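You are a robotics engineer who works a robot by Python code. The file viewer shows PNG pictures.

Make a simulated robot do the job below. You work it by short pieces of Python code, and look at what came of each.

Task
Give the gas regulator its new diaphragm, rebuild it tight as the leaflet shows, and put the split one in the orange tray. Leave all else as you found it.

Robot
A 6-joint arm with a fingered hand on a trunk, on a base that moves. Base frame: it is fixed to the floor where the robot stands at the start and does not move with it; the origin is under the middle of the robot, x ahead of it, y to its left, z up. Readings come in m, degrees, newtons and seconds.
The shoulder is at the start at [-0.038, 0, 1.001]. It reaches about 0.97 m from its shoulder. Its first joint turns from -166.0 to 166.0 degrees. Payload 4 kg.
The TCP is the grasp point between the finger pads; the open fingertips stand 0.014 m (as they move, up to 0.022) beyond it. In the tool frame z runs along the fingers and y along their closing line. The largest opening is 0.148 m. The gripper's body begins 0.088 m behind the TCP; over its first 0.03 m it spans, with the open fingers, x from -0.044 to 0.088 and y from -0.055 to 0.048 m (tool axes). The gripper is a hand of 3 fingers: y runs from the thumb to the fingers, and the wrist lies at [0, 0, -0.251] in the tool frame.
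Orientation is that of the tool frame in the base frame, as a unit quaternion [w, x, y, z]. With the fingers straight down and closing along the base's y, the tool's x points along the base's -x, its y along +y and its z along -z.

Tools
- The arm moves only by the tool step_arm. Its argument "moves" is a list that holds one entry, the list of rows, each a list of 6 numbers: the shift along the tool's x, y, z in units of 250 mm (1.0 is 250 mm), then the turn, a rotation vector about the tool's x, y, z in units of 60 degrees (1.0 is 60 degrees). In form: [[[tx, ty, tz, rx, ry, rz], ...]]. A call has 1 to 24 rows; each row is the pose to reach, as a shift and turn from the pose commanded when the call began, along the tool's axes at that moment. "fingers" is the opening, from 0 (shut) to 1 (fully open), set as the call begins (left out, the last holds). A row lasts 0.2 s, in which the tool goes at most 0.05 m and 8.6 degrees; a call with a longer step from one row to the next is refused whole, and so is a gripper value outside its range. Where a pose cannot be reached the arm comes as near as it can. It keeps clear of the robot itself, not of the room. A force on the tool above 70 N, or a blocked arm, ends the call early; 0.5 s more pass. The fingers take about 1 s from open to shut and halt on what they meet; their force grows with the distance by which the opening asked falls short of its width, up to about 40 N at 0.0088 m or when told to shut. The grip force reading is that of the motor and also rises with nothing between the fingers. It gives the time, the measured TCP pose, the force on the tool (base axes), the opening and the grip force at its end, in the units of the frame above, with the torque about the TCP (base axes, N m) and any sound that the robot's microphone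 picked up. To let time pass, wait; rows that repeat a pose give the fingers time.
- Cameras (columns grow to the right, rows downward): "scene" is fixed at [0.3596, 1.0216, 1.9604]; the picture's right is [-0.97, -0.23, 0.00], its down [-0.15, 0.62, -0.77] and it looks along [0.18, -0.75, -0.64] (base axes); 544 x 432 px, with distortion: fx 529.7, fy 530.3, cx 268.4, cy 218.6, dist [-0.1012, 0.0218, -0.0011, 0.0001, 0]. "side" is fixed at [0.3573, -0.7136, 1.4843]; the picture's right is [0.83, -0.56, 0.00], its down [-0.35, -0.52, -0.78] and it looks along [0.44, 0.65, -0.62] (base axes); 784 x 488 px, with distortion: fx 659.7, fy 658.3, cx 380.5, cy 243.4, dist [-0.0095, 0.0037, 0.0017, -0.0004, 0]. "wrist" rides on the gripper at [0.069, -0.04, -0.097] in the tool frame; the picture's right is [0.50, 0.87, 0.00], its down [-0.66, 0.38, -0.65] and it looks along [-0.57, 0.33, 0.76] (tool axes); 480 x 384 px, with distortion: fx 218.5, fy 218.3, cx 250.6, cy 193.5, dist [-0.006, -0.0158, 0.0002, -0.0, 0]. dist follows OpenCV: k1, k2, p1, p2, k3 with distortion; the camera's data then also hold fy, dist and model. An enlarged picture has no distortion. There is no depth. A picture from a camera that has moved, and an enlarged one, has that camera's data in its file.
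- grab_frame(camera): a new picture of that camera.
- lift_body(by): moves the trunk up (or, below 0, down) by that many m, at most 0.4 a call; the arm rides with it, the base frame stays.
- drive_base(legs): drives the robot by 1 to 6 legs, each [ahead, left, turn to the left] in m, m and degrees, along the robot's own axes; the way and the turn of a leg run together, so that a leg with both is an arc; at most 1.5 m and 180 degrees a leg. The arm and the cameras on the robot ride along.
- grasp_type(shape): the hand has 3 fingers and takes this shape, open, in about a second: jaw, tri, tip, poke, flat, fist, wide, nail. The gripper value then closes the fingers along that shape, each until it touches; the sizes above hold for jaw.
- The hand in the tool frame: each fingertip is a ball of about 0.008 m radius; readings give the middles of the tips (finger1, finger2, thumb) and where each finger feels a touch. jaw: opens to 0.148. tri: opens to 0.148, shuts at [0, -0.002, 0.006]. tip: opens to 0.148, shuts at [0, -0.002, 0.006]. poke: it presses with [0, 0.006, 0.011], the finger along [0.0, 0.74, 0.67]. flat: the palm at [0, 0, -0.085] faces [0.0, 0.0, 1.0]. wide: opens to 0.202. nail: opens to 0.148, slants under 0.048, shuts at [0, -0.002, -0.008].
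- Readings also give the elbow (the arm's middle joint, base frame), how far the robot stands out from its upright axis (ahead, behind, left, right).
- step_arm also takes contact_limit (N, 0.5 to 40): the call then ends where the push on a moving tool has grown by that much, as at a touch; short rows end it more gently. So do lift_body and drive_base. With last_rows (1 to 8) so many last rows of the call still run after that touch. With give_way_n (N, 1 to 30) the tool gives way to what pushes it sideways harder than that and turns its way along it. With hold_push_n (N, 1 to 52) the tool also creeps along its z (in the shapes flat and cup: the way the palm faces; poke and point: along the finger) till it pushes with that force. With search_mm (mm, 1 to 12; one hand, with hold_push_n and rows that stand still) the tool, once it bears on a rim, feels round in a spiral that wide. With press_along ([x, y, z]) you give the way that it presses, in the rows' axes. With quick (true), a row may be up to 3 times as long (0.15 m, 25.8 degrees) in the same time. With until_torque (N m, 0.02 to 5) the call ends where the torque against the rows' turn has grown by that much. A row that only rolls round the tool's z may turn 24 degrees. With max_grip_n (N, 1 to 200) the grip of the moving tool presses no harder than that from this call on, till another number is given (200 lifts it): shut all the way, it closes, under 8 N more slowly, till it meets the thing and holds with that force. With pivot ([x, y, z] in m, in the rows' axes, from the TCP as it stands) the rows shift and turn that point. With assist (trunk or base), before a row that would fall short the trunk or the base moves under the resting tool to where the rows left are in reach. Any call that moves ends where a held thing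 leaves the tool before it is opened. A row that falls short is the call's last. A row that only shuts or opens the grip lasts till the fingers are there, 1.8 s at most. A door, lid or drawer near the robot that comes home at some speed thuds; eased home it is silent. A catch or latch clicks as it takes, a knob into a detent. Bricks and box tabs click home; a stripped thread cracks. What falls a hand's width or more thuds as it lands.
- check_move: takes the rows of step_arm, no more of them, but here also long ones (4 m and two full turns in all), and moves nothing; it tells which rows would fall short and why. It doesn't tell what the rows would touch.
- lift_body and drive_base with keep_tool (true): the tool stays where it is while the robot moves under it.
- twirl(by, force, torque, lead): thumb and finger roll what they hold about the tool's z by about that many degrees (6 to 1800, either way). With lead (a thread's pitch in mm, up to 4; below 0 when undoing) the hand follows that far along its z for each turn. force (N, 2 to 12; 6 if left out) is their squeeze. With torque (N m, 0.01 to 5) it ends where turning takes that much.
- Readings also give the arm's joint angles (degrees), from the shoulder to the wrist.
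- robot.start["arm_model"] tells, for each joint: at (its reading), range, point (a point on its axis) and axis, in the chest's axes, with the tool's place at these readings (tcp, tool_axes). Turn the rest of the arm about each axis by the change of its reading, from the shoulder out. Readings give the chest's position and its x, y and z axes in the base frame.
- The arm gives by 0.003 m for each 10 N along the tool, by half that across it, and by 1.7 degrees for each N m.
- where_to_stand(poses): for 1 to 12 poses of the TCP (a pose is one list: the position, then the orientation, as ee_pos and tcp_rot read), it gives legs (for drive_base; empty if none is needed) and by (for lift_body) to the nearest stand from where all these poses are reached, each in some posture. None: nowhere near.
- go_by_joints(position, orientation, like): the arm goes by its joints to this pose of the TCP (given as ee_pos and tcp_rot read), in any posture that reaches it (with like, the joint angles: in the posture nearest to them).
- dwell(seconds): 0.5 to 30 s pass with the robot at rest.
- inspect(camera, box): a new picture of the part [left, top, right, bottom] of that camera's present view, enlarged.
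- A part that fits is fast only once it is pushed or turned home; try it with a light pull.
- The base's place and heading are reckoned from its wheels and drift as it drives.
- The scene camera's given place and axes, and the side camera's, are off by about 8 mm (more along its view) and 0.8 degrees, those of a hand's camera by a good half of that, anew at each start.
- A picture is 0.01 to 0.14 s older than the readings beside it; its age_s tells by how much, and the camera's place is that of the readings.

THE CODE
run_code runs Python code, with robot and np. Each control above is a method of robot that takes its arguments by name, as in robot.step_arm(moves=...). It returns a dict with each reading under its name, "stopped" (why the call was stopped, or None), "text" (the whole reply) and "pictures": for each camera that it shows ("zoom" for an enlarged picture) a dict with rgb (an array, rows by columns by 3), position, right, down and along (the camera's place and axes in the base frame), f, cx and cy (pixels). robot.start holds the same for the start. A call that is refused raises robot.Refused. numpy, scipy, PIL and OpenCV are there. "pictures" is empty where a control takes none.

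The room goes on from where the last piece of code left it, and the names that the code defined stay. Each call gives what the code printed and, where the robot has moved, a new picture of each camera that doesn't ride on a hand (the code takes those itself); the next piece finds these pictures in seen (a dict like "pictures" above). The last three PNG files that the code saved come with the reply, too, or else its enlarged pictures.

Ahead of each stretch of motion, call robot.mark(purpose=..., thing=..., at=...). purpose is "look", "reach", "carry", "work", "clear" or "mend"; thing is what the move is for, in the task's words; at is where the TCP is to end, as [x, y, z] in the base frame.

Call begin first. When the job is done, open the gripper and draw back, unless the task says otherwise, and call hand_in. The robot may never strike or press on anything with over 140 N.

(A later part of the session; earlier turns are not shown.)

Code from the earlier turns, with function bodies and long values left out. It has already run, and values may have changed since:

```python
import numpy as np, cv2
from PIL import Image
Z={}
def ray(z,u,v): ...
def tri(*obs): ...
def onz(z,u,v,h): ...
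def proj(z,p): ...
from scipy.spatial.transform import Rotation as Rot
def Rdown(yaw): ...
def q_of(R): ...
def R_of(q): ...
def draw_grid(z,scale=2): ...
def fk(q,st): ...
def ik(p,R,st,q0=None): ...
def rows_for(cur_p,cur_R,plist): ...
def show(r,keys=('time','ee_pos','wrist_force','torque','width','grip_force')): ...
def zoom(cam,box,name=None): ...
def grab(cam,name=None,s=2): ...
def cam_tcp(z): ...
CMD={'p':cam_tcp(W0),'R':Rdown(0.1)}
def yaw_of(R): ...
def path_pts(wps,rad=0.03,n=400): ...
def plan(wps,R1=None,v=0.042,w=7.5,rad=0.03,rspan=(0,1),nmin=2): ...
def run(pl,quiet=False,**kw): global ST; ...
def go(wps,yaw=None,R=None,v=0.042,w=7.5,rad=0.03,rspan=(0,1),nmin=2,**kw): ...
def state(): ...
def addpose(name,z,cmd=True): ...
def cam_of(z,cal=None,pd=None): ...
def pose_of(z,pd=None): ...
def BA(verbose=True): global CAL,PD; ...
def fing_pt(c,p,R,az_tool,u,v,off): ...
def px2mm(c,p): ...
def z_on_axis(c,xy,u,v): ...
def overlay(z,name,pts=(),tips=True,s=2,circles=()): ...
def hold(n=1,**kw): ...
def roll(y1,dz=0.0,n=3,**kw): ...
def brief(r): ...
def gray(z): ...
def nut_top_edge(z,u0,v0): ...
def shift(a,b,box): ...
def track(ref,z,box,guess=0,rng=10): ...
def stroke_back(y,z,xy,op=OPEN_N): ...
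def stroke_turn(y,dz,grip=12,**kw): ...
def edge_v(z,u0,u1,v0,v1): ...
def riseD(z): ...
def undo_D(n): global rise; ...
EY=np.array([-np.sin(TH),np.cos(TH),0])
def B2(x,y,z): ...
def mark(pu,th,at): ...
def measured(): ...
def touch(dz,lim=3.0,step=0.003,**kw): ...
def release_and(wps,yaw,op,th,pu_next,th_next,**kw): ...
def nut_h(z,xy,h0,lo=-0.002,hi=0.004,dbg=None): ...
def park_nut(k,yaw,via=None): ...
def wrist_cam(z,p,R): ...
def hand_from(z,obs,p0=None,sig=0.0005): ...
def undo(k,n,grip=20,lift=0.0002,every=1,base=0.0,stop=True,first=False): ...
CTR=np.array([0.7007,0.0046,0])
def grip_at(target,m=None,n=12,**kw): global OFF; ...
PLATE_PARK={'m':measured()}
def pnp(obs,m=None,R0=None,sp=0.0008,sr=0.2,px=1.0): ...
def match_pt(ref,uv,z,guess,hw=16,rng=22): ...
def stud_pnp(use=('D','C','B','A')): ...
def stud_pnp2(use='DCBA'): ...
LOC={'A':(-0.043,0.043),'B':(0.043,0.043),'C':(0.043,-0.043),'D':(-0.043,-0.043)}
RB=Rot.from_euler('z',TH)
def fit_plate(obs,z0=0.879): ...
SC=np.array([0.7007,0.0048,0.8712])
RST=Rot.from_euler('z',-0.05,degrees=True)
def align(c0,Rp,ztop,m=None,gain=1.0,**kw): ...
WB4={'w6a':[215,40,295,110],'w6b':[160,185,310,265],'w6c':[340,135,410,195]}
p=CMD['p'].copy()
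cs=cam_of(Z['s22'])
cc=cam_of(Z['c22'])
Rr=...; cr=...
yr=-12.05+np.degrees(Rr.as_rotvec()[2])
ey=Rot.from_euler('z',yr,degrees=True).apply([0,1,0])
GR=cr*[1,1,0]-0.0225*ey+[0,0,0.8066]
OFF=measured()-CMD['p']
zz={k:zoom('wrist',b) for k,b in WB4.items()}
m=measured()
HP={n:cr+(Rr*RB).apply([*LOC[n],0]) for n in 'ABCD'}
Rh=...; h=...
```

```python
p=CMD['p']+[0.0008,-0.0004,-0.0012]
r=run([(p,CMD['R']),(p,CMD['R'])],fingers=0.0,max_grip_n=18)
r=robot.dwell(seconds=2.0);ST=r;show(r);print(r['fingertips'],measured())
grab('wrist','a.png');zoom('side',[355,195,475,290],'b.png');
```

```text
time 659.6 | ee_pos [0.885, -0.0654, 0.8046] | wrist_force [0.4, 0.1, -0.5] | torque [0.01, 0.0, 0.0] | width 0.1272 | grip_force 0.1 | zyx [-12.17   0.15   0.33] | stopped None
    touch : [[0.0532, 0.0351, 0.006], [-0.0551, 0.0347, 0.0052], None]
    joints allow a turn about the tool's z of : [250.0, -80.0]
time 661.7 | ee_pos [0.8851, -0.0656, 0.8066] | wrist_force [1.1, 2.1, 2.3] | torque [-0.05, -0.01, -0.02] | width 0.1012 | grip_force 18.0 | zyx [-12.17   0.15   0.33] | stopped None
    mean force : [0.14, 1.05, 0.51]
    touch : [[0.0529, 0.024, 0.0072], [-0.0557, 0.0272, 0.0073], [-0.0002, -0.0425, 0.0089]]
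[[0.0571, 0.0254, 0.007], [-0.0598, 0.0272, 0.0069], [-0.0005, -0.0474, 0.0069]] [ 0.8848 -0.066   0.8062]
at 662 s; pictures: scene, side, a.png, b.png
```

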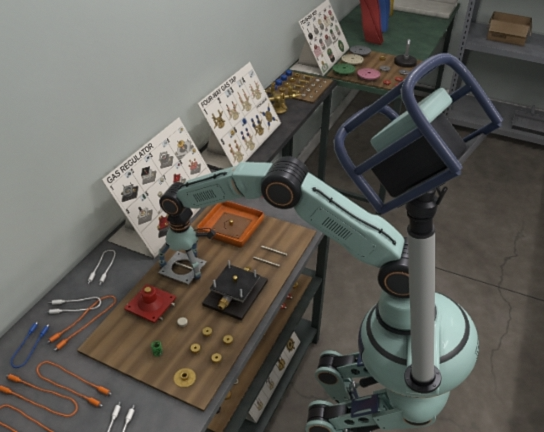

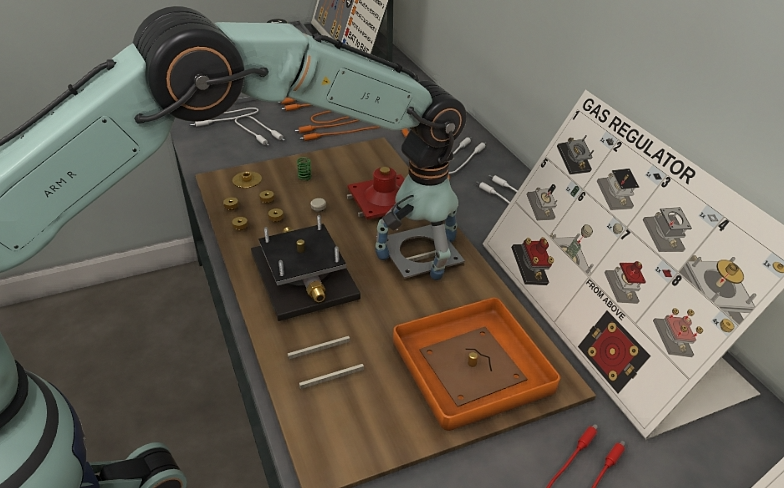

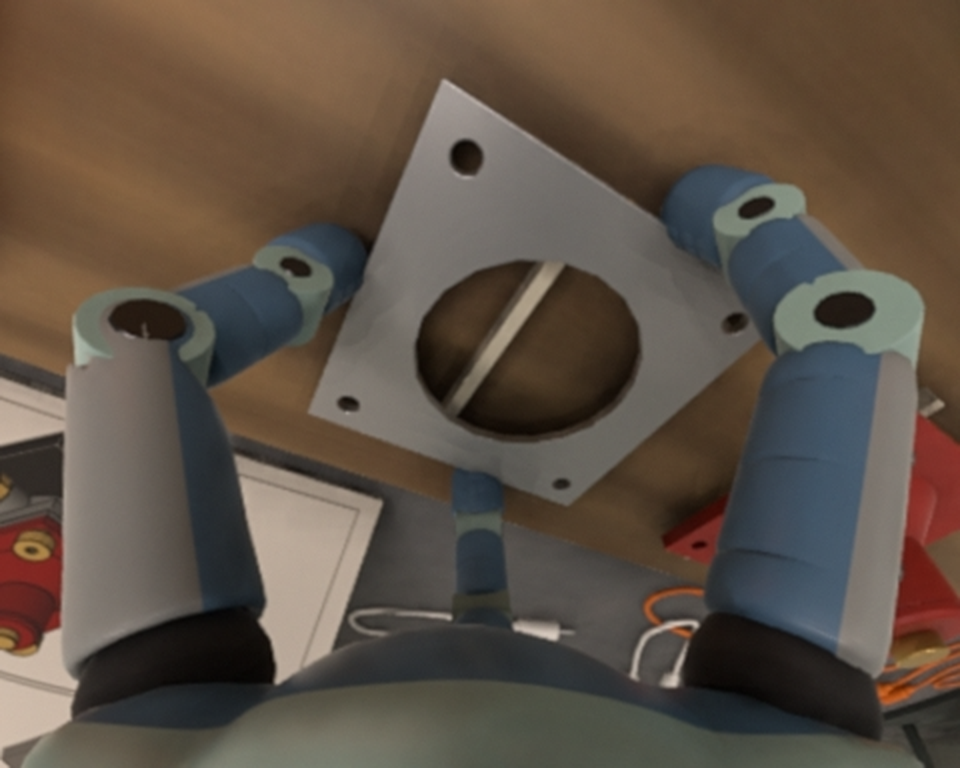

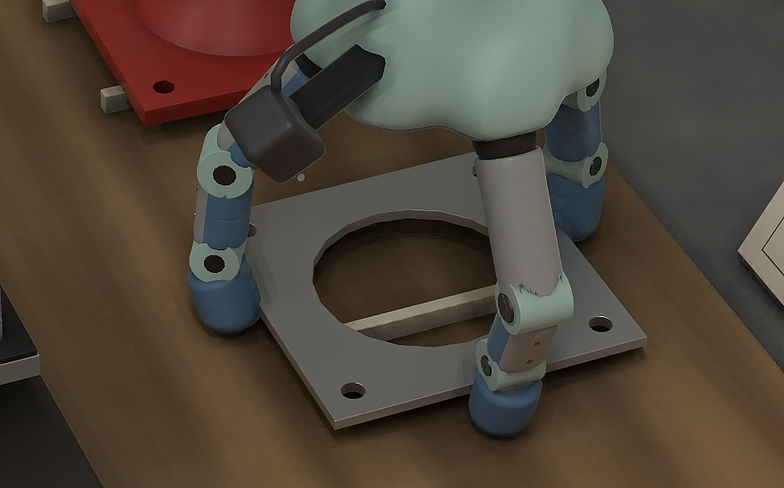

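```python
mark('carry','clamp ring of the gas regulator',CTR-0.014*EY+[0,0,0.852])
p=CMD['p'].copy()
r=run([(p+[0,0,d],CMD['R']) for d in (0.001,0.004,0.008,0.012,0.012,0.012)]);print(r['fingertips'])
grab('wrist','a.png');zoom('side',[355,195,475,290],'b.png');
```

```text
time 662.9 | ee_pos [0.8838, -0.0659, 0.8165] | wrist_force [-0.3, 1.3, -2.3] | torque [-0.06, -0.03, -0.02] | width 0.1012 | grip_force 18.1 | zyx [-12.17   0.26   0.32] | stopped None
    mean force : [-0.37, 0.02, -2.27]
    touch : [[0.0531, 0.0233, 0.0066], [-0.0547, 0.0262, 0.0068], [-0.0006, -0.0415, 0.0067]]
    joints allow a turn about the tool's z of : [250.0, -80.0]
[[0.0584, 0.024, 0.0067], [-0.0598, 0.0272, 0.0069], [0.0004, -0.0479, 0.0073]]
at 663 s; pictures: scene, side, a.png, b.png
```

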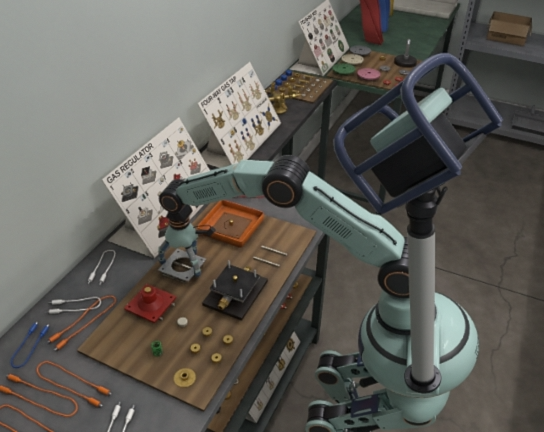

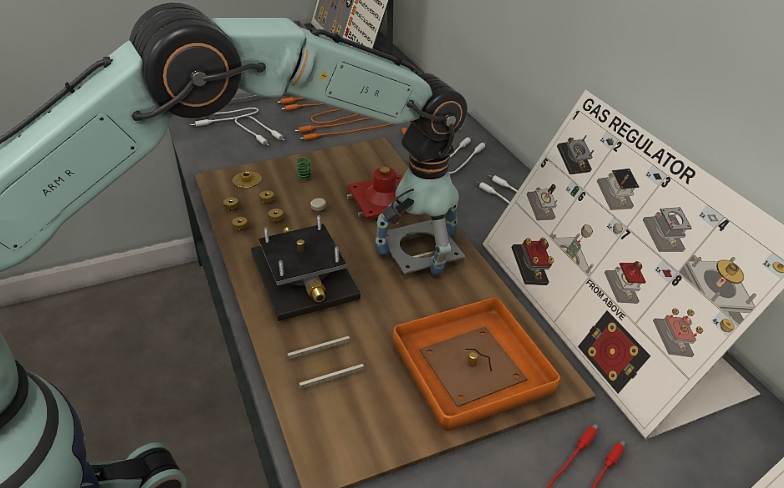

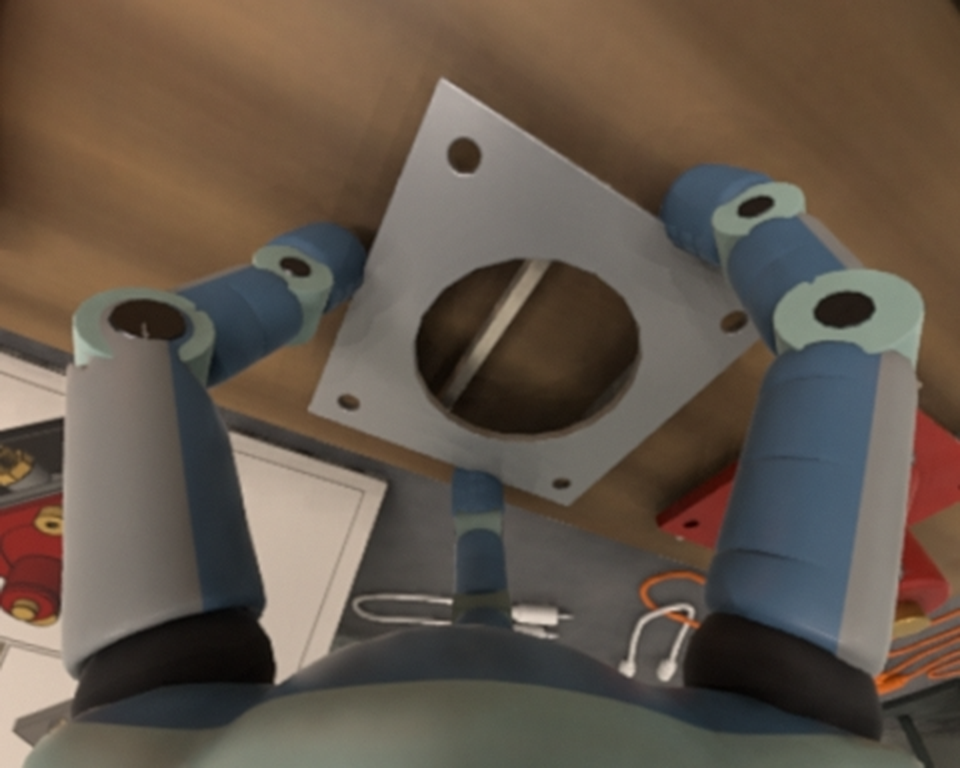

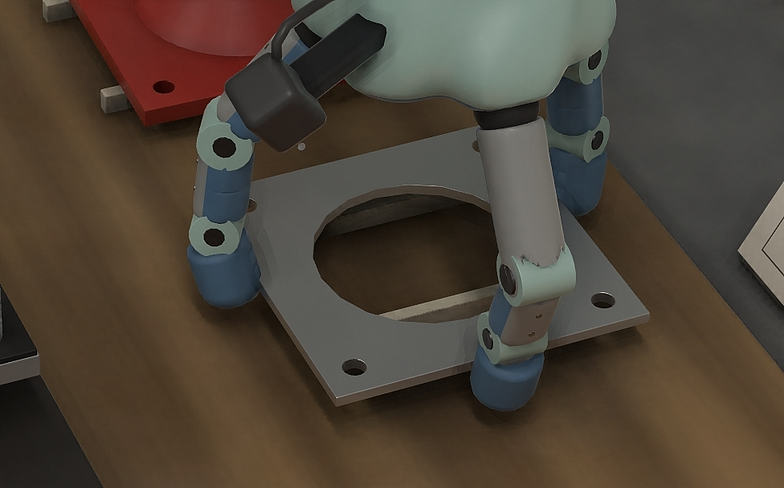

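```python
WB6={'w7a':[195,35,275,105],'w7b':[145,180,305,265],'w7c':[330,130,400,190]}
zz={k:zoom('wrist',b) for k,b in WB6.items()};Image.fromarray(np.hstack([zz[k]['rgb'] for k in WB6])).save('a.png')
```

```text
at 663 s; pictures: a.png
```

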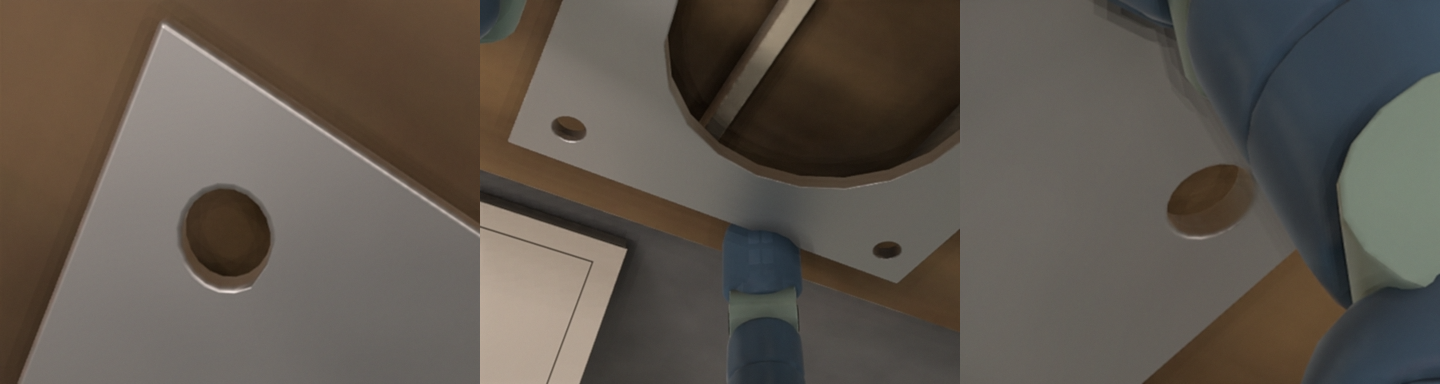

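```python
m=measured();Rn=CMD['R']
c0,Rp=fit_plate([(wrist_cam(zz['w7a'],m,Rn),'D',(226,238),0.5),(wrist_cam(zz['w7a'],m,Rn),'cD',(162.5,22),0.3),(wrist_cam(zz['w7b'],m,Rn),'C',(89,128.5),1),(wrist_cam(zz['w7b'],m,Rn),'B',(407.5,250),1),(wrist_cam(zz['w7c'],m,Rn),'A',(252,201.5),0.5)],0.813)
print('in tool',Rn.inv().apply(c0-m))
Q=RST*Rp.inv();OFF=np.array([0.0005,0.0005,-0.002])
tgt=np.r_[SC[:2],0.8712+0.003+0.007]+Q.apply(m-c0)-OFF;print(tgt)
p=CMD['p'].copy()
r=go([np.r_[p[:2],0.903],np.r_[tgt[:2],0.903],tgt],R=Q*Rn,v=0.02,rad=0.018)
print(r['fingertips']);print(measured())
Z['s23']=zoom('side',[240,190,365,290],'b.png');Z['c23']=zoom('scene',[198,245,272,304],'c.png');grab('wrist','a.png');
```

```text
centre [ 0.8884 -0.0538  0.8141] err mm [187.69 -58.6 ] rotvec deg [ 0.61 -0.45  0.02] res 1.3
   A [187.5 -58.6 -56.8]
   B [187.5 -58.4 -56.5]
   C [187.4 -58.8 -57.4]
   D [187.5 -58.6 -57.9]
in tool [-0.0008  0.0127  0.0032]
[ 0.6967 -0.0079  0.8866]
time 666.7 | ee_pos [0.6965, -0.0063, 0.8841] | wrist_force [-0.1, -0.2, -2.4] | torque [-0.04, 0.0, 0.0] | width 0.1009 | grip_force 18.0 | zyx [-12.63   0.05  -0.58] | stopped None
    touch : [[0.0525, 0.0239, 0.0065], [-0.0554, 0.0277, 0.0068], [-0.0006, -0.0415, 0.0069]]
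    joints allow a turn about the tool's z of : [250.0, -90.0]
[[0.0584, 0.024, 0.0067], [-0.0598, 0.0272, 0.0069], [-0.0005, -0.0473, 0.0071]]
[ 0.6964 -0.0071  0.8849]
at 667 s; pictures: scene, side, b.png, c.png, a.png
```

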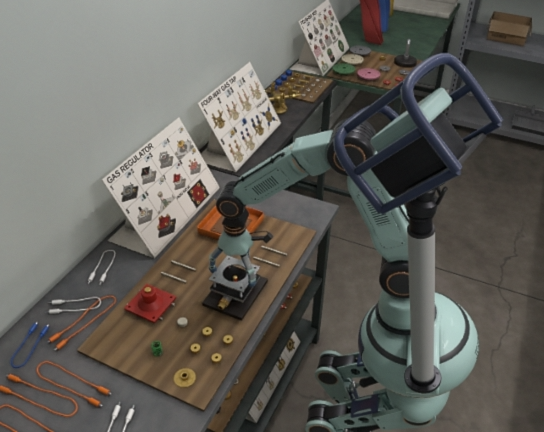

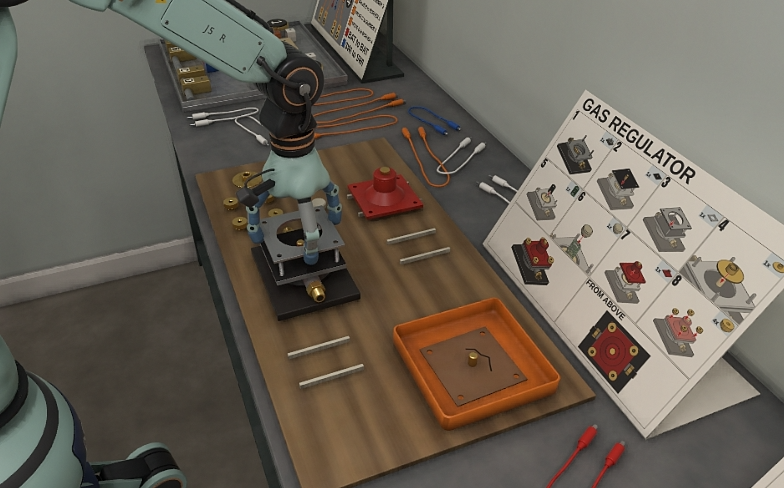

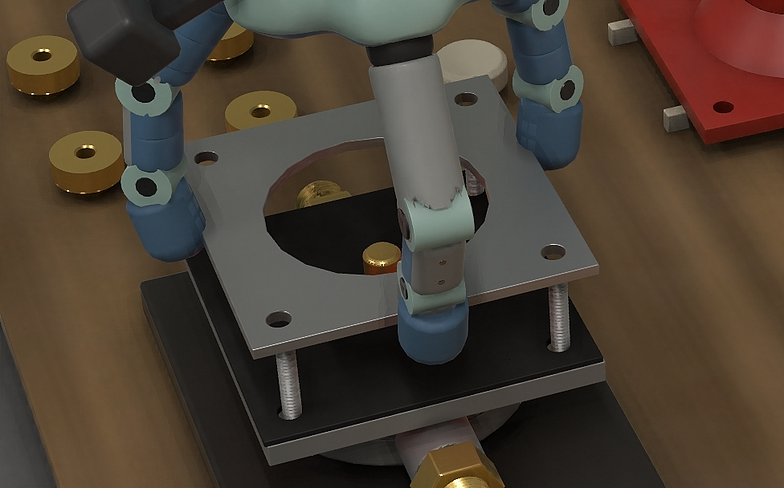

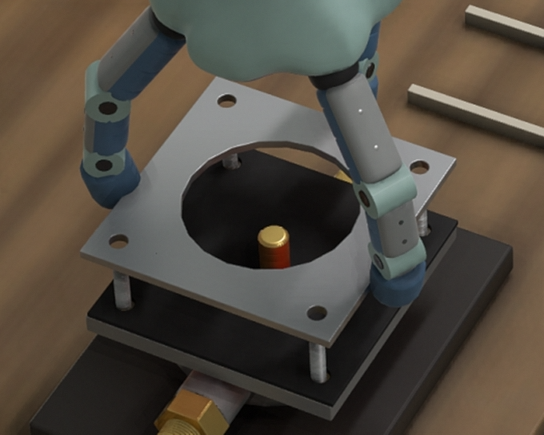

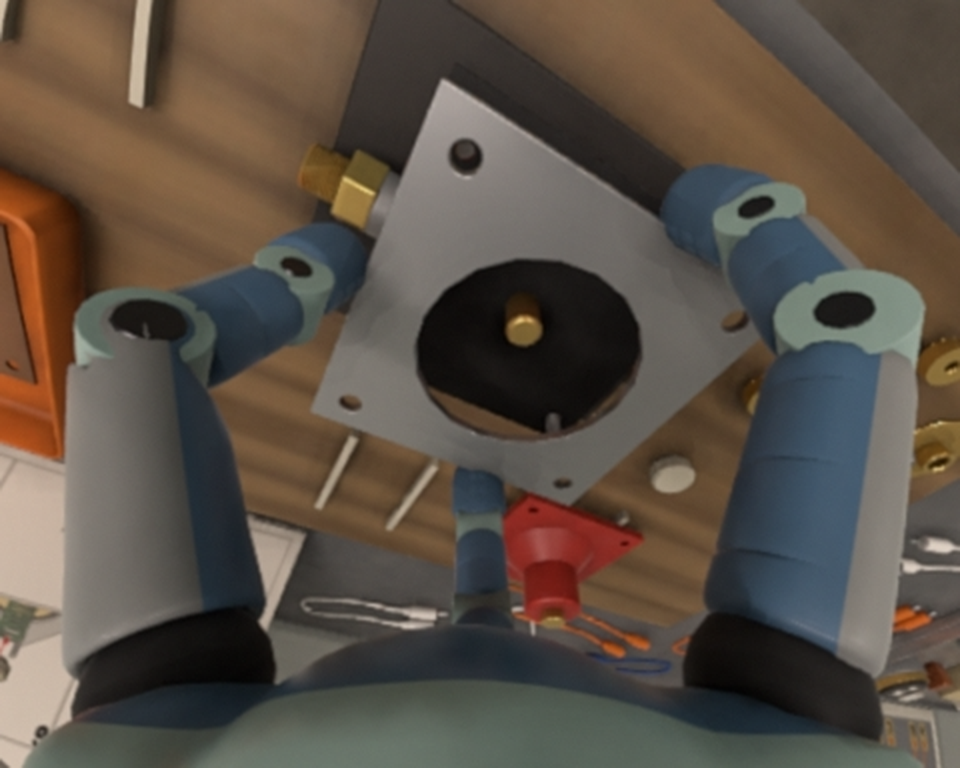

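```python
cs=cam_of(Z['s23']);cc=cam_of(Z['c23'])
c0,Rp=fit_plate([(cs,'A',(206.5,158),1),(cs,'B',(465.5,99),1),(cs,'D',(278.5,318.5),1),(cs,'C',(553,251),1),(cc,'A',(317,312.5),1),(cc,'B',(119,241),1),(cc,'C',(227,100.5),1),(cc,'D',(419.5,167),1)])
r=align(c0,Rp,0.8712+0.003+0.0022)
Z['s24']=zoom('side',[240,190,365,290],'b.png');Z['c24']=zoom('scene',[198,245,272,304],'c.png');
```

```text
centre [0.6999 0.0057 0.8815] err mm [-0.84  0.87] rotvec deg [-0.13 -0.13  0.07] res 0.7
   A [-1.1  0.8 10.1]
   B [-1.1  1.2 10.2]
   C [-1.   0.7 10.4]
   D [-1.   0.8 10.2]
delta [ 0.82 -0.87 -5.15] [ 0.13  0.13 -0.12]
time 667.8 | ee_pos [0.6987, -0.0087, 0.8777] | wrist_force [-0.2, 1.4, -1.9] | torque [-0.04, 0.05, 0.01] | width 0.101 | grip_force 17.8 | zyx [-12.52   0.32  -0.27] | stopped None
    touch : [[0.0533, 0.0242, 0.0068], [-0.055, 0.0279, 0.0073], [0.0003, -0.0413, 0.0074]]
    joints allow a turn about the tool's z of : [250.0, -90.0]
at 668 s; pictures: scene, side, b.png, c.png
```

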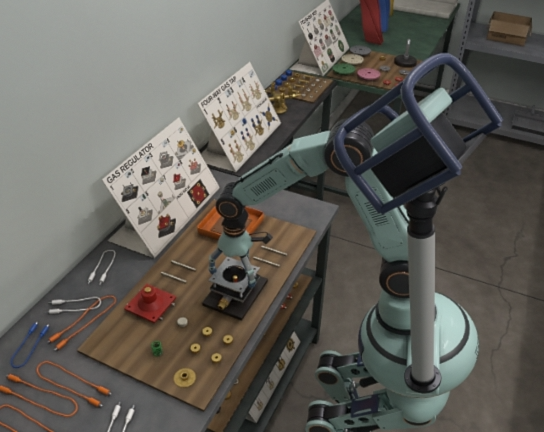

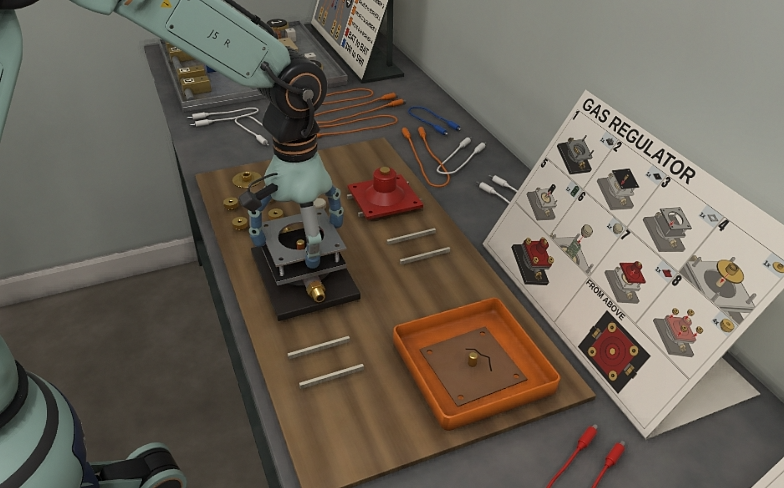

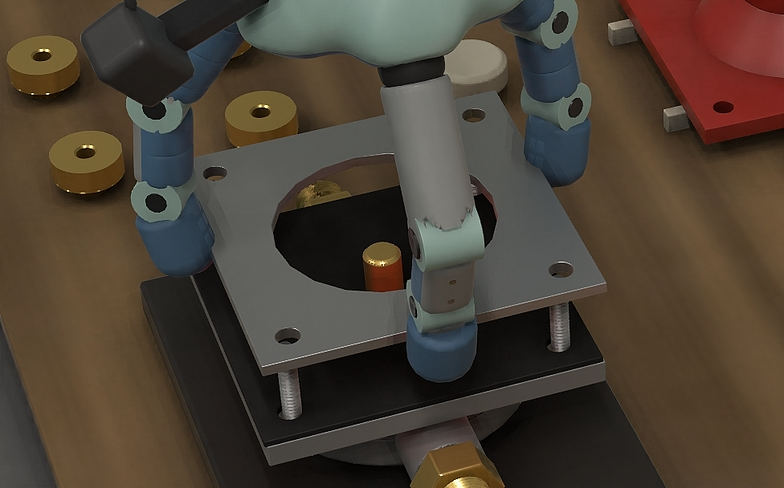

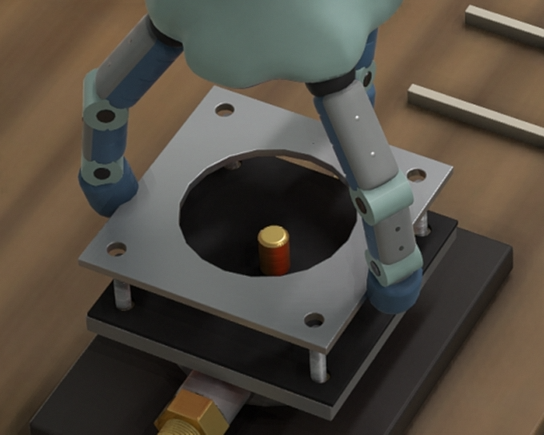

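```python
cs=cam_of(Z['s24']);cc=cam_of(Z['c24'])
c0,Rp=fit_plate([(cs,'A',(215,173.5),1),(cs,'B',(473.5,115),1),(cs,'D',(287,335.5),1),(cs,'C',(561,269),1),(cc,'A',(314,320),1),(cc,'B',(116.5,249),1),(cc,'C',(224.5,109.5),1),(cc,'D',(416.5,175.5),1)])
```

```text
centre [0.7016 0.0043 0.8752] err mm [ 0.86 -0.48] rotvec deg [0.21 0.01 0.01] res 0.6
   A [ 0.7 -0.5  4.2]
   B [ 0.7 -0.3  3.9]
   C [ 0.6 -0.7  3.7]
   D [ 0.7 -0.5  3.8]
at 668 s; pictures: none, as the robot has not moved
```

```python
p=CMD['p']+[-0.0004,0.0003,0];m0=measured();OFF=m0-CMD['p']
r=run([(p+[0,0,-d],CMD['R']) for d in (0.001,0.003,0.005,0.008,0.012,0.016,0.020,0.023,0.025,0.027,0.028)],contact_limit=3.0)
m=measured();print(m,m-m0,r['fingertips'])
if r['stopped']: CMD['p']=np.r_[CMD['p'][:2],m[2]-OFF[2]]
zoom('side',[240,195,365,295],'b.png');zoom('scene',[198,248,272,307],'c.png');
```

```text
time 670.5 | ee_pos [0.6973, -0.0073, 0.8542] | wrist_force [-1.2, -0.9, -0.6] | torque [-0.01, 0.06, 0.0] | width 0.1006 | grip_force 18.2 | zyx [-12.52   0.43  -0.28] | stopped stopped in row 11: the force on the tool changed by as much as was asked; the commanded pose now lies on the row's line, as far along as the tool got
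    touch : [[0.0527, 0.0248, 0.007], [-0.0551, 0.0273, 0.0069], [-0.0003, -0.0411, 0.0086]]
    joints allow a turn about the tool's z of : [250.0, -90.0]
    stopped in row 11 : the force on the tool changed by as much as was asked; the commanded pose now lies on the row's line, as far along as the tool got
[ 0.6982 -0.0075  0.8548] [-0.0006  0.0009 -0.0237] [[0.0578, 0.0247, 0.007], [-0.0591, 0.0268, 0.0064], [-0.0005, -0.0473, 0.0071]]
at 670 s; pictures: scene, side, b.png, c.png
```

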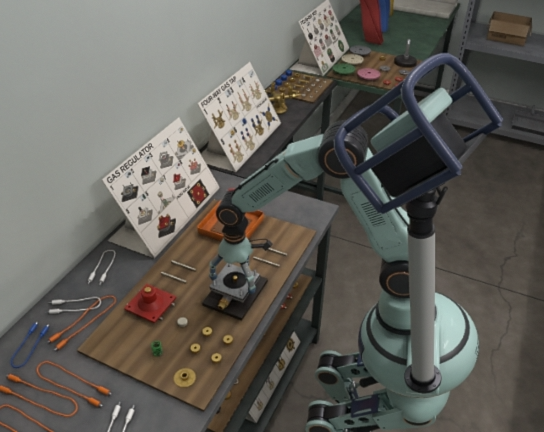

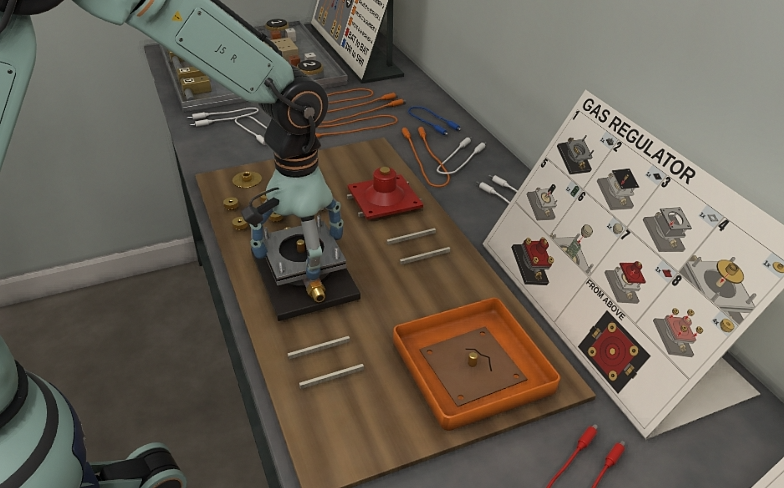

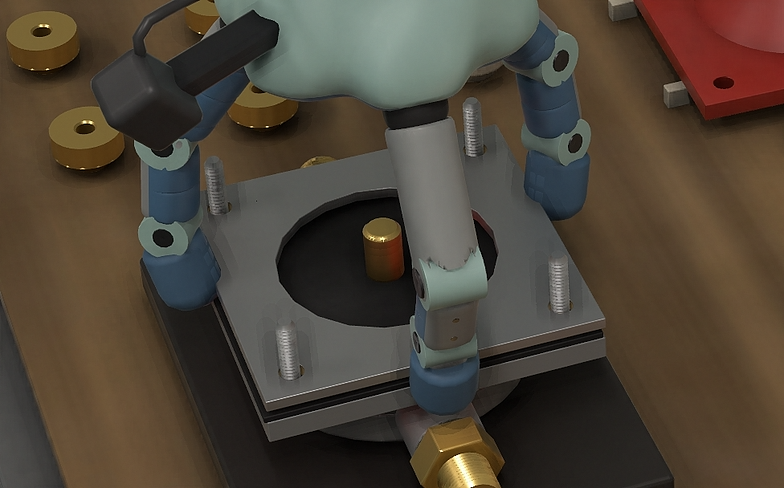

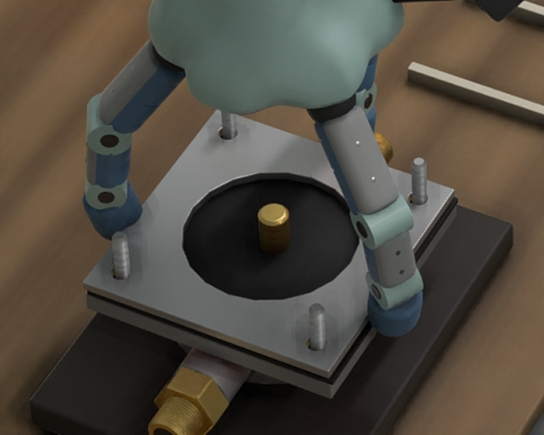

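```python
p=CMD['p'].copy()
r=run([(p+[0,0,-d],CMD['R']) for d in (0.001,0.002,0.0026)])
p=CMD['p'].copy();mark('clear','clamp ring',p+[0,0,0.05])
run([(p+[0,0,d],CMD['R']) for d in (0.0,0.0002,0.0005,0.001,0.004,0.015,0.035,0.055)],fingers=0.96,quiet=True)
zp=zoom('side',[222,160,272,198],'a.png');zq=zoom('scene',[165,362,205,394],'b.png');zoom('side',[245,205,365,295],'c.png');
```

```text
time 671.4 | ee_pos [0.6966, -0.0076, 0.8537] | wrist_force [-1.6, -0.5, 1.5] | torque [-0.03, 0.09, 0.03] | width 0.1006 | grip_force 17.8 | zyx [-12.52   0.43  -0.28] | stopped None
    touch : [[0.0525, 0.0252, 0.007], [-0.0552, 0.0272, 0.0071], [-0.0006, -0.0407, 0.0081]]
    joints allow a turn about the tool's z of : [250.0, -90.0]
at 675 s; pictures: scene, side, a.png, b.png, c.png
```

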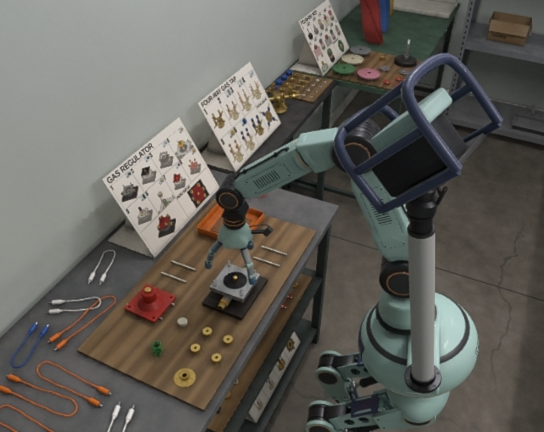

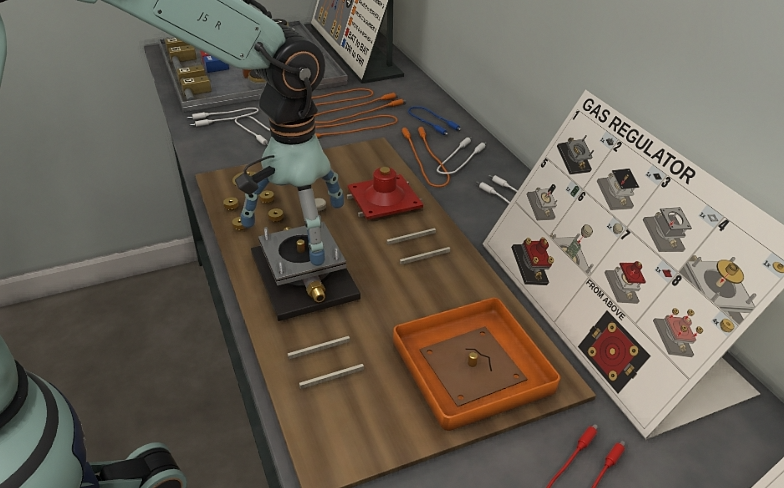

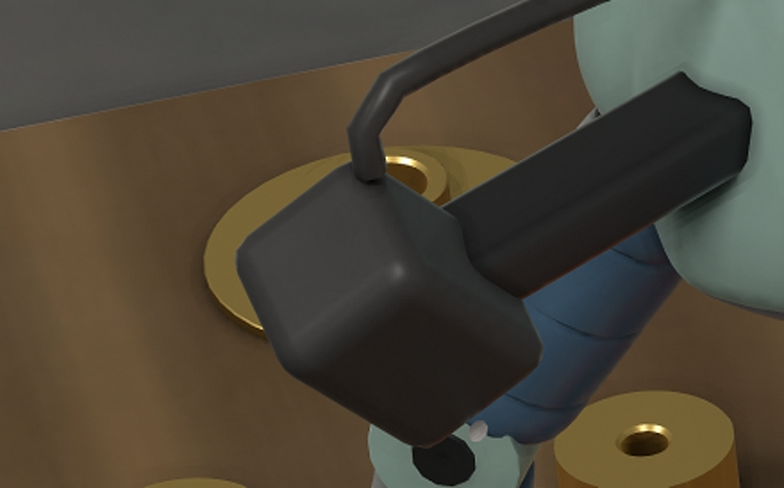

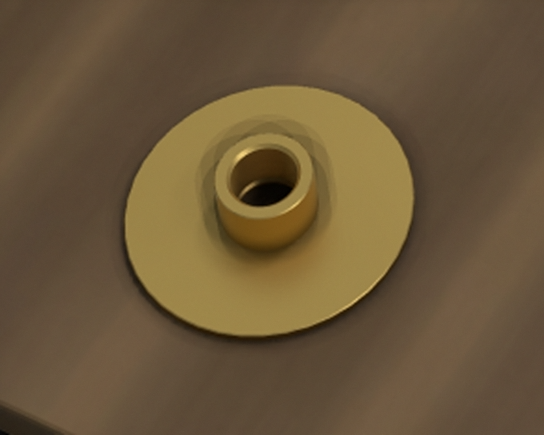

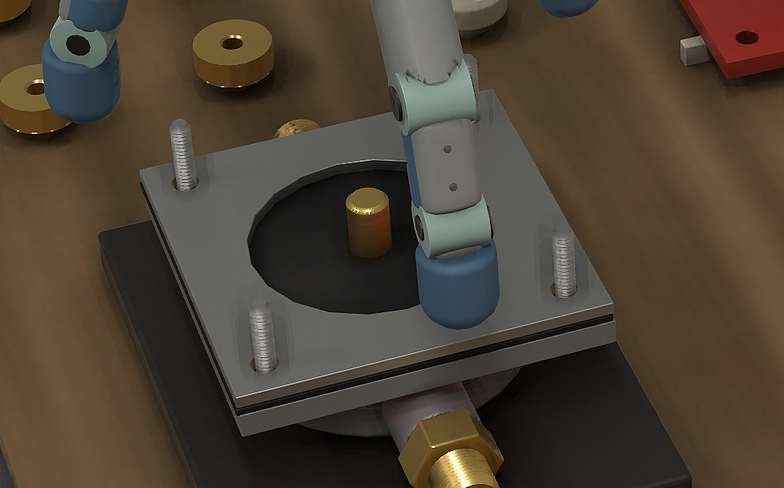

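```python
z1=zoom('side',[262,255,352,292],'a.png');z2=zoom('scene',[205,262,265,307],'b.png');zoom('wrist',[160,10,380,230],'c.png');
```

```text
at 675 s; pictures: a.png, b.png, c.png
```

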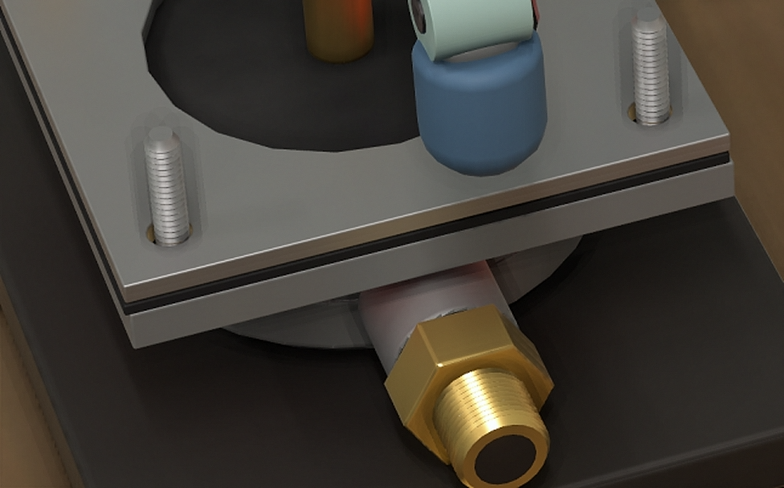

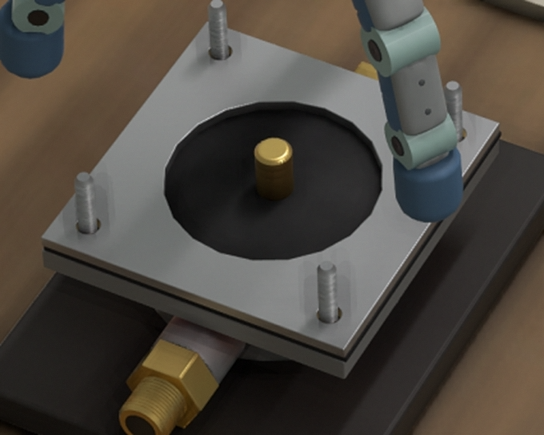

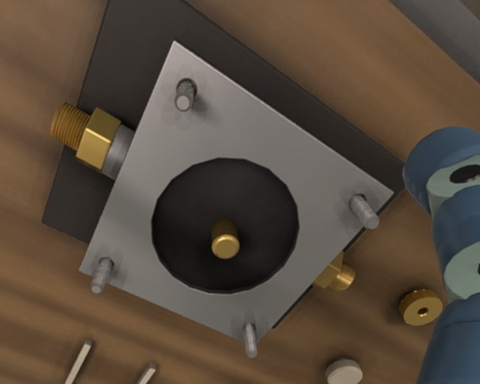

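```python
cs=cam_of(z1);cc=cam_of(z2)
c0,Rp=fit_plate([(cs,'cD',(123,287),1),(cs,'cC',(729,134),1),(cc,'cA',(345,351),1),(cc,'cB',(42,237),1),(cc,'cD',(501,124),1)],0.8486)
PIN=onz(cc,273.5,150,0.8633);print('pin',PIN)
PL=onz(cam_of(zq),265.5,176,0.8035);print('plate',PL,PLATE_PARK['m'])
if abs(c0[2]-0.8488)<0.0008:
    OFF=np.array([0.0,0.0,-0.0025]);t=PL*[1,1,0]-OFF;p=CMD['p'].copy()
    mark('reach','brass plate of the gas regulator',PL*[1,1,0]+[0,0,0.807])
    r=go([np.r_[p[:2]+[0.005,0.03],0.92],t+[0,0,0.90],t+[0,0,0.8125]],yaw=-57,rad=0.04,v=0.035,fingers=0.2,rspan=(0,0.75))
    state();zw=zoom('wrist',[175,105,325,245],'a.png');print(proj(wrist_cam(zw,measured(),CMD['R']),PL))
```

```text
centre [0.7001 0.0054 0.8497] err mm [-0.6   0.56] rotvec deg [ 0.17 -0.17 -0.06] res 1.5
   A [ -0.7   0.6 -21.5]
   B [ -0.8   0.7 -21.5]
   C [ -0.9   0.3 -21.7]
   D [ -0.8   0.6 -21.9]
pin [0.6997 0.0052 0.8633]
plate [0.7475 0.3132 0.8035] [0.7457 0.3125 0.8071]
at 675 s; pictures: none, as the robot has not moved
```

```python
cs0=cam_of(Z['s13']);cc0=cam_of(Z['c13'])
fit_plate([(cs0,'cD',(208,412.5),1),(cs0,'cC',(660,298),1),(cs0,'cA',(93,140.5),1),(cs0,'cB',(515,43),1),(cc0,'cA',(339,385),1),(cc0,'cD',(489,165),1)],0.8486)
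print('ring edge thickness now, mm',(303-287)*px2mm(cs,c0)/0.78,'gap+diaphragm',(316-303)*px2mm(cs,c0)/0.78)
def crop(z,u,v,s,w=50):
    im=Image.fromarray(z['rgb']).crop((int(u-w),int(v-w),int(u+w),int(v+w)));return np.array(im.resize((int(2*w*s),int(2*w*s)),Image.BICUBIC))
k=z1['f']/Z['s11']['f']
a=crop(Z['s11'],172,372,4*k);b=crop(z1,128,310,4)
H=min(a.shape[0],b.shape[0]);Image.fromarray(np.hstack([a[:H],b[:H]])).save('a.png')
```

```text
centre [0.701  0.0051 0.8489] err mm [0.29 0.34] rotvec deg [-0.5   0.09 -0.05] res 0.8
   A [  0.1   0.3 -22.7]
   B [  0.1   0.5 -22.9]
   C [ -0.    0.1 -22. ]
   D [  0.1   0.4 -22. ]
ring edge thickness now, mm 3.629604544179799 gap+diaphragm 2.949053692146087
at 675 s; pictures: a.png
```

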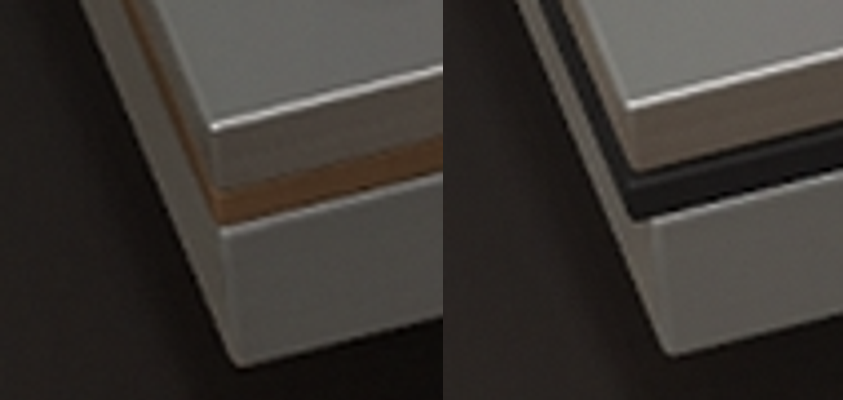

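```python
OFF=np.array([0.0,0.0,-0.0025]);t=PL*[1,1,0]-OFF;p=CMD['p'].copy()
mark('reach','brass plate of the gas regulator',PL*[1,1,0]+[0,0,0.807])
r=go([np.r_[p[:2]+[0.005,0.04],0.918],t+[0,0,0.90],t+[0,0,0.8125]],yaw=-57,rad=0.04,v=0.035,fingers=0.2,rspan=(0,0.75))
state();zw=zoom('wrist',[175,105,325,245],'a.png');print(proj(wrist_cam(zw,measured(),CMD['R']),PL))
```

```text
time 678.4 | ee_pos [0.75, 0.3134, 0.8106] | wrist_force [0.0, 0.4, 0.2] | torque [0.0, 0.01, -0.01] | width 0.0278 | grip_force 0.0 | zyx [-56.97   0.26  -0.01] | stopped None
    joints allow a turn about the tool's z of : [160.0, -170.0]
cmd [0.7475 0.3132 0.815 ] cam [0.7515 0.314  0.8107] ee [0.75   0.3134 0.8106] fk [0.7498 0.3139 0.8115] yaw cmd -57.00
[221.6967 168.0805]
at 678 s; pictures: scene, side, a.png
```

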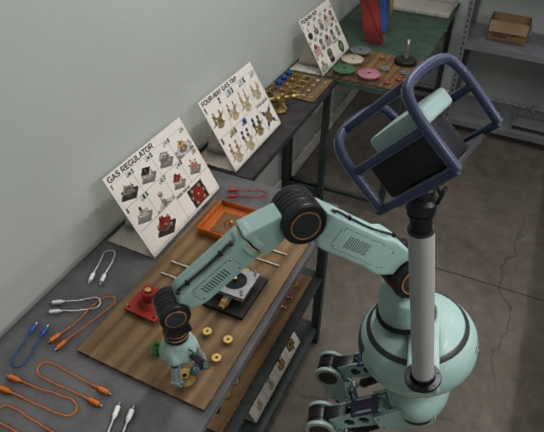

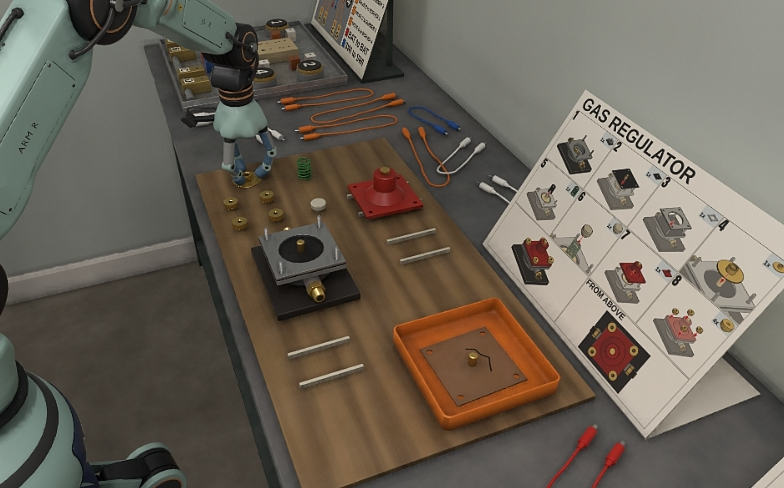

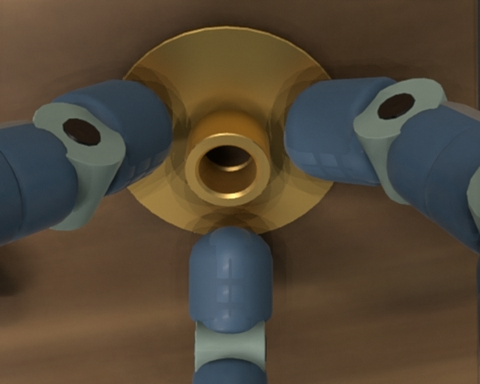

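```python
m=measured();b=onz(wrist_cam(zw,m,CMD['R']),227,169,0.8038);print(m,b);OFF=m-CMD['p']
t=np.r_[b[:2],m[2]]-OFF+[0.0003,0,0]
r=run([(t+[0,0,d],CMD['R']) for d in (-0.0003,-0.002,-0.004,-0.0058)],contact_limit=2)
m=measured();print(m)
if r['stopped']: CMD['p']=np.r_[CMD['p'][:2],m[2]-OFF[2]]
mark('carry','brass plate of the gas regulator',PIN*[1,1,0]+[0,0,0.862])
r=run([(CMD['p']+[0,0,0.0002],CMD['R'])]*2,fingers=0.0,max_grip_n=12);r=hold(2)
zoom('wrist',[175,105,325,245],'a.png')
OFF=np.array([0.0008,0.0005,-0.0025]);p=CMD['p'].copy();t=PIN*[1,1,0]-OFF
if r['grip_force']>5:
    r=go([np.r_[p[:2],0.905],t+[0,0,0.915],t+[0,0,0.886]],v=0.03,rad=0.022)
    state();Z['s25']=zoom('side',[268,205,336,265],'b.png');Z['c25']=zoom('scene',[215,255,255,291],'c.png')
```

```text
[0.7504 0.3136 0.8109] [0.748  0.3143 0.8038]
time 679.9 | ee_pos [0.746, 0.3155, 0.8072] | wrist_force [0.1, -0.1, -0.3] | torque [0.03, -0.03, 0.01] | width 0.0283 | grip_force 0.1 | zyx [-56.97   0.26  -0.01] | stopped stopped in row 4: the force on the tool changed by as much as was asked; the commanded pose now lies on the row's line, as far along as the tool got
    touch : [None, [-0.0183, 0.0101, 0.0149], None]
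    joints allow a turn about the tool's z of : [160.0, -170.0]
    stopped in row 4 : the force on the tool changed by as much as was asked; the commanded pose now lies on the row's line, as far along as the tool got
[0.7463 0.3145 0.8083]
time 681.2 | ee_pos [0.7471, 0.3157, 0.808] | wrist_force [0.2, -0.3, 0.1] | torque [-0.03, 0.0, -0.03] | width 0.0143 | grip_force 11.9 | zyx [-56.97   0.26  -0.01] | stopped None
    touch : [[0.0069, 0.0037, 0.0057], [-0.0099, 0.0048, 0.0052], [-0.0009, -0.0107, 0.0065]]
    joints allow a turn about the tool's z of : [160.0, -170.0]
time 681.8 | ee_pos [0.7472, 0.3158, 0.8082] | wrist_force [0.5, -0.1, 0.2] | torque [-0.04, 0.02, -0.01] | width 0.0143 | grip_force 12.0 | zyx [-56.97   0.26  -0.01] | stopped None
    mean force : [0.35, -0.5, 0.08]
    touch : [[0.0072, 0.0042, 0.0056], [-0.0101, 0.0045, 0.0058], [-0.0009, -0.0102, 0.0059]]
    joints allow a turn about the tool's z of : [160.0, -170.0]
time 685.7 | ee_pos [0.6992, 0.0043, 0.8831] | wrist_force [-0.8, -0.4, -0.7] | torque [-0.03, 0.01, -0.01] | width 0.0141 | grip_force 12.6 | zyx [-56.97   0.05   0.1 ] | stopped None
    touch : [[0.0058, 0.0049, 0.0064], [-0.011, 0.0048, 0.0068], [-0.001, -0.0096, 0.0062]]
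    joints allow a turn about the tool's z of : [200.0, -140.0]
cmd [0.6989 0.0047 0.8885] cam [0.6988 0.0042 0.8827] ee [0.6992 0.0043 0.8831] fk [0.6986 0.0057 0.884 ] yaw cmd -57.00
at 686 s; pictures: scene, side, a.png, b.png, c.png
```

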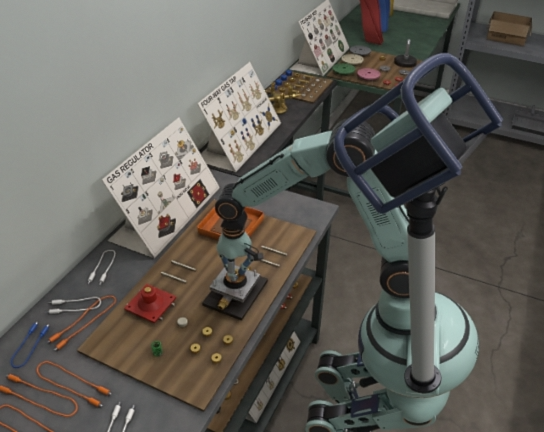

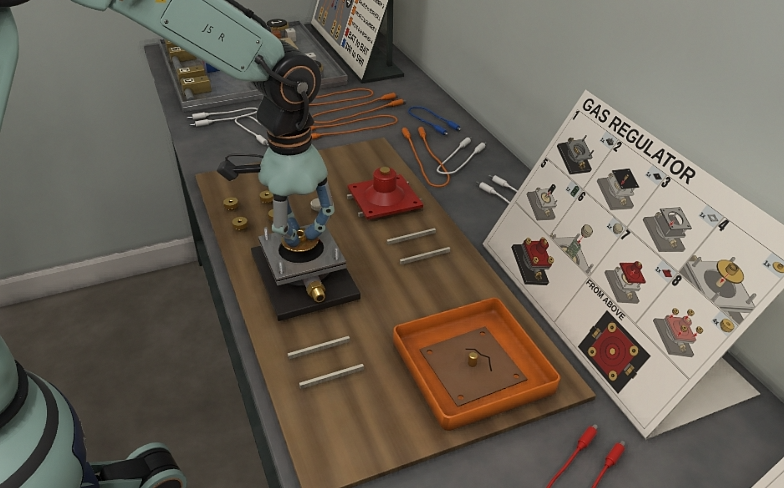

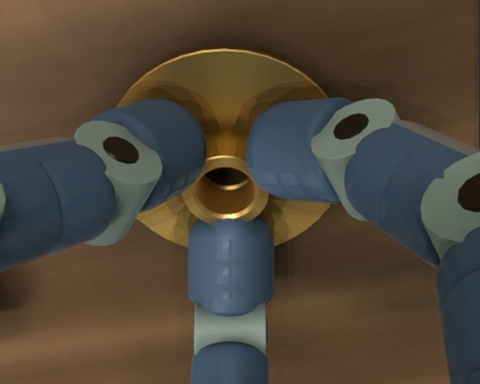

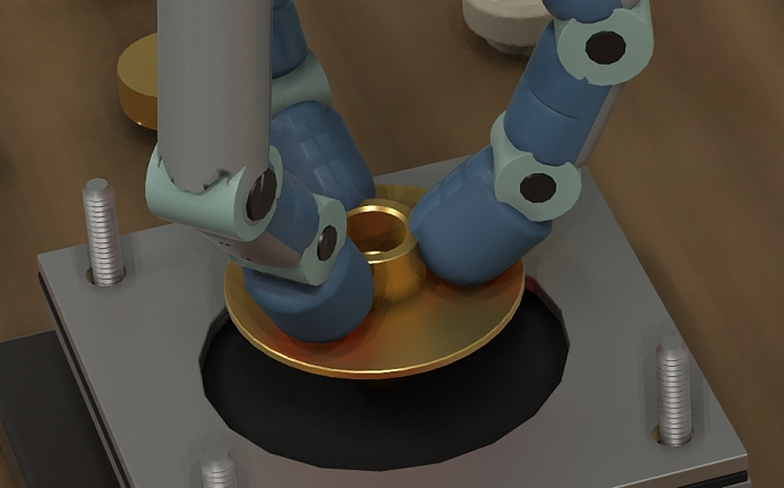

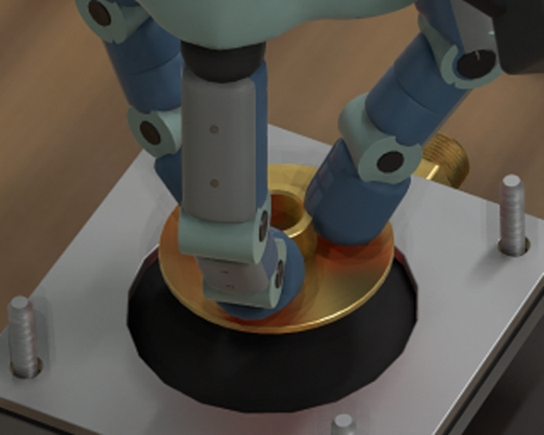

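```python
print(CMD['p'], OFF, PIN)
X=tri((cam_of(Z['s25']),375,279),(cam_of(Z['c25']),276,246))
print(X)
from PIL import Image
Image.fromarray(Z['s25']['rgb']).save('a.png'); Image.fromarray(Z['c25']['rgb']).save('b.png')
```

```text
[0.6989 0.0047 0.8885] [ 0.0008  0.0005 -0.0025] [0.6997 0.0052 0.8633]
(array([0.6991, 0.0037, 0.8688]), [0.2, 0.2])
at 686 s; pictures: a.png, b.png
```

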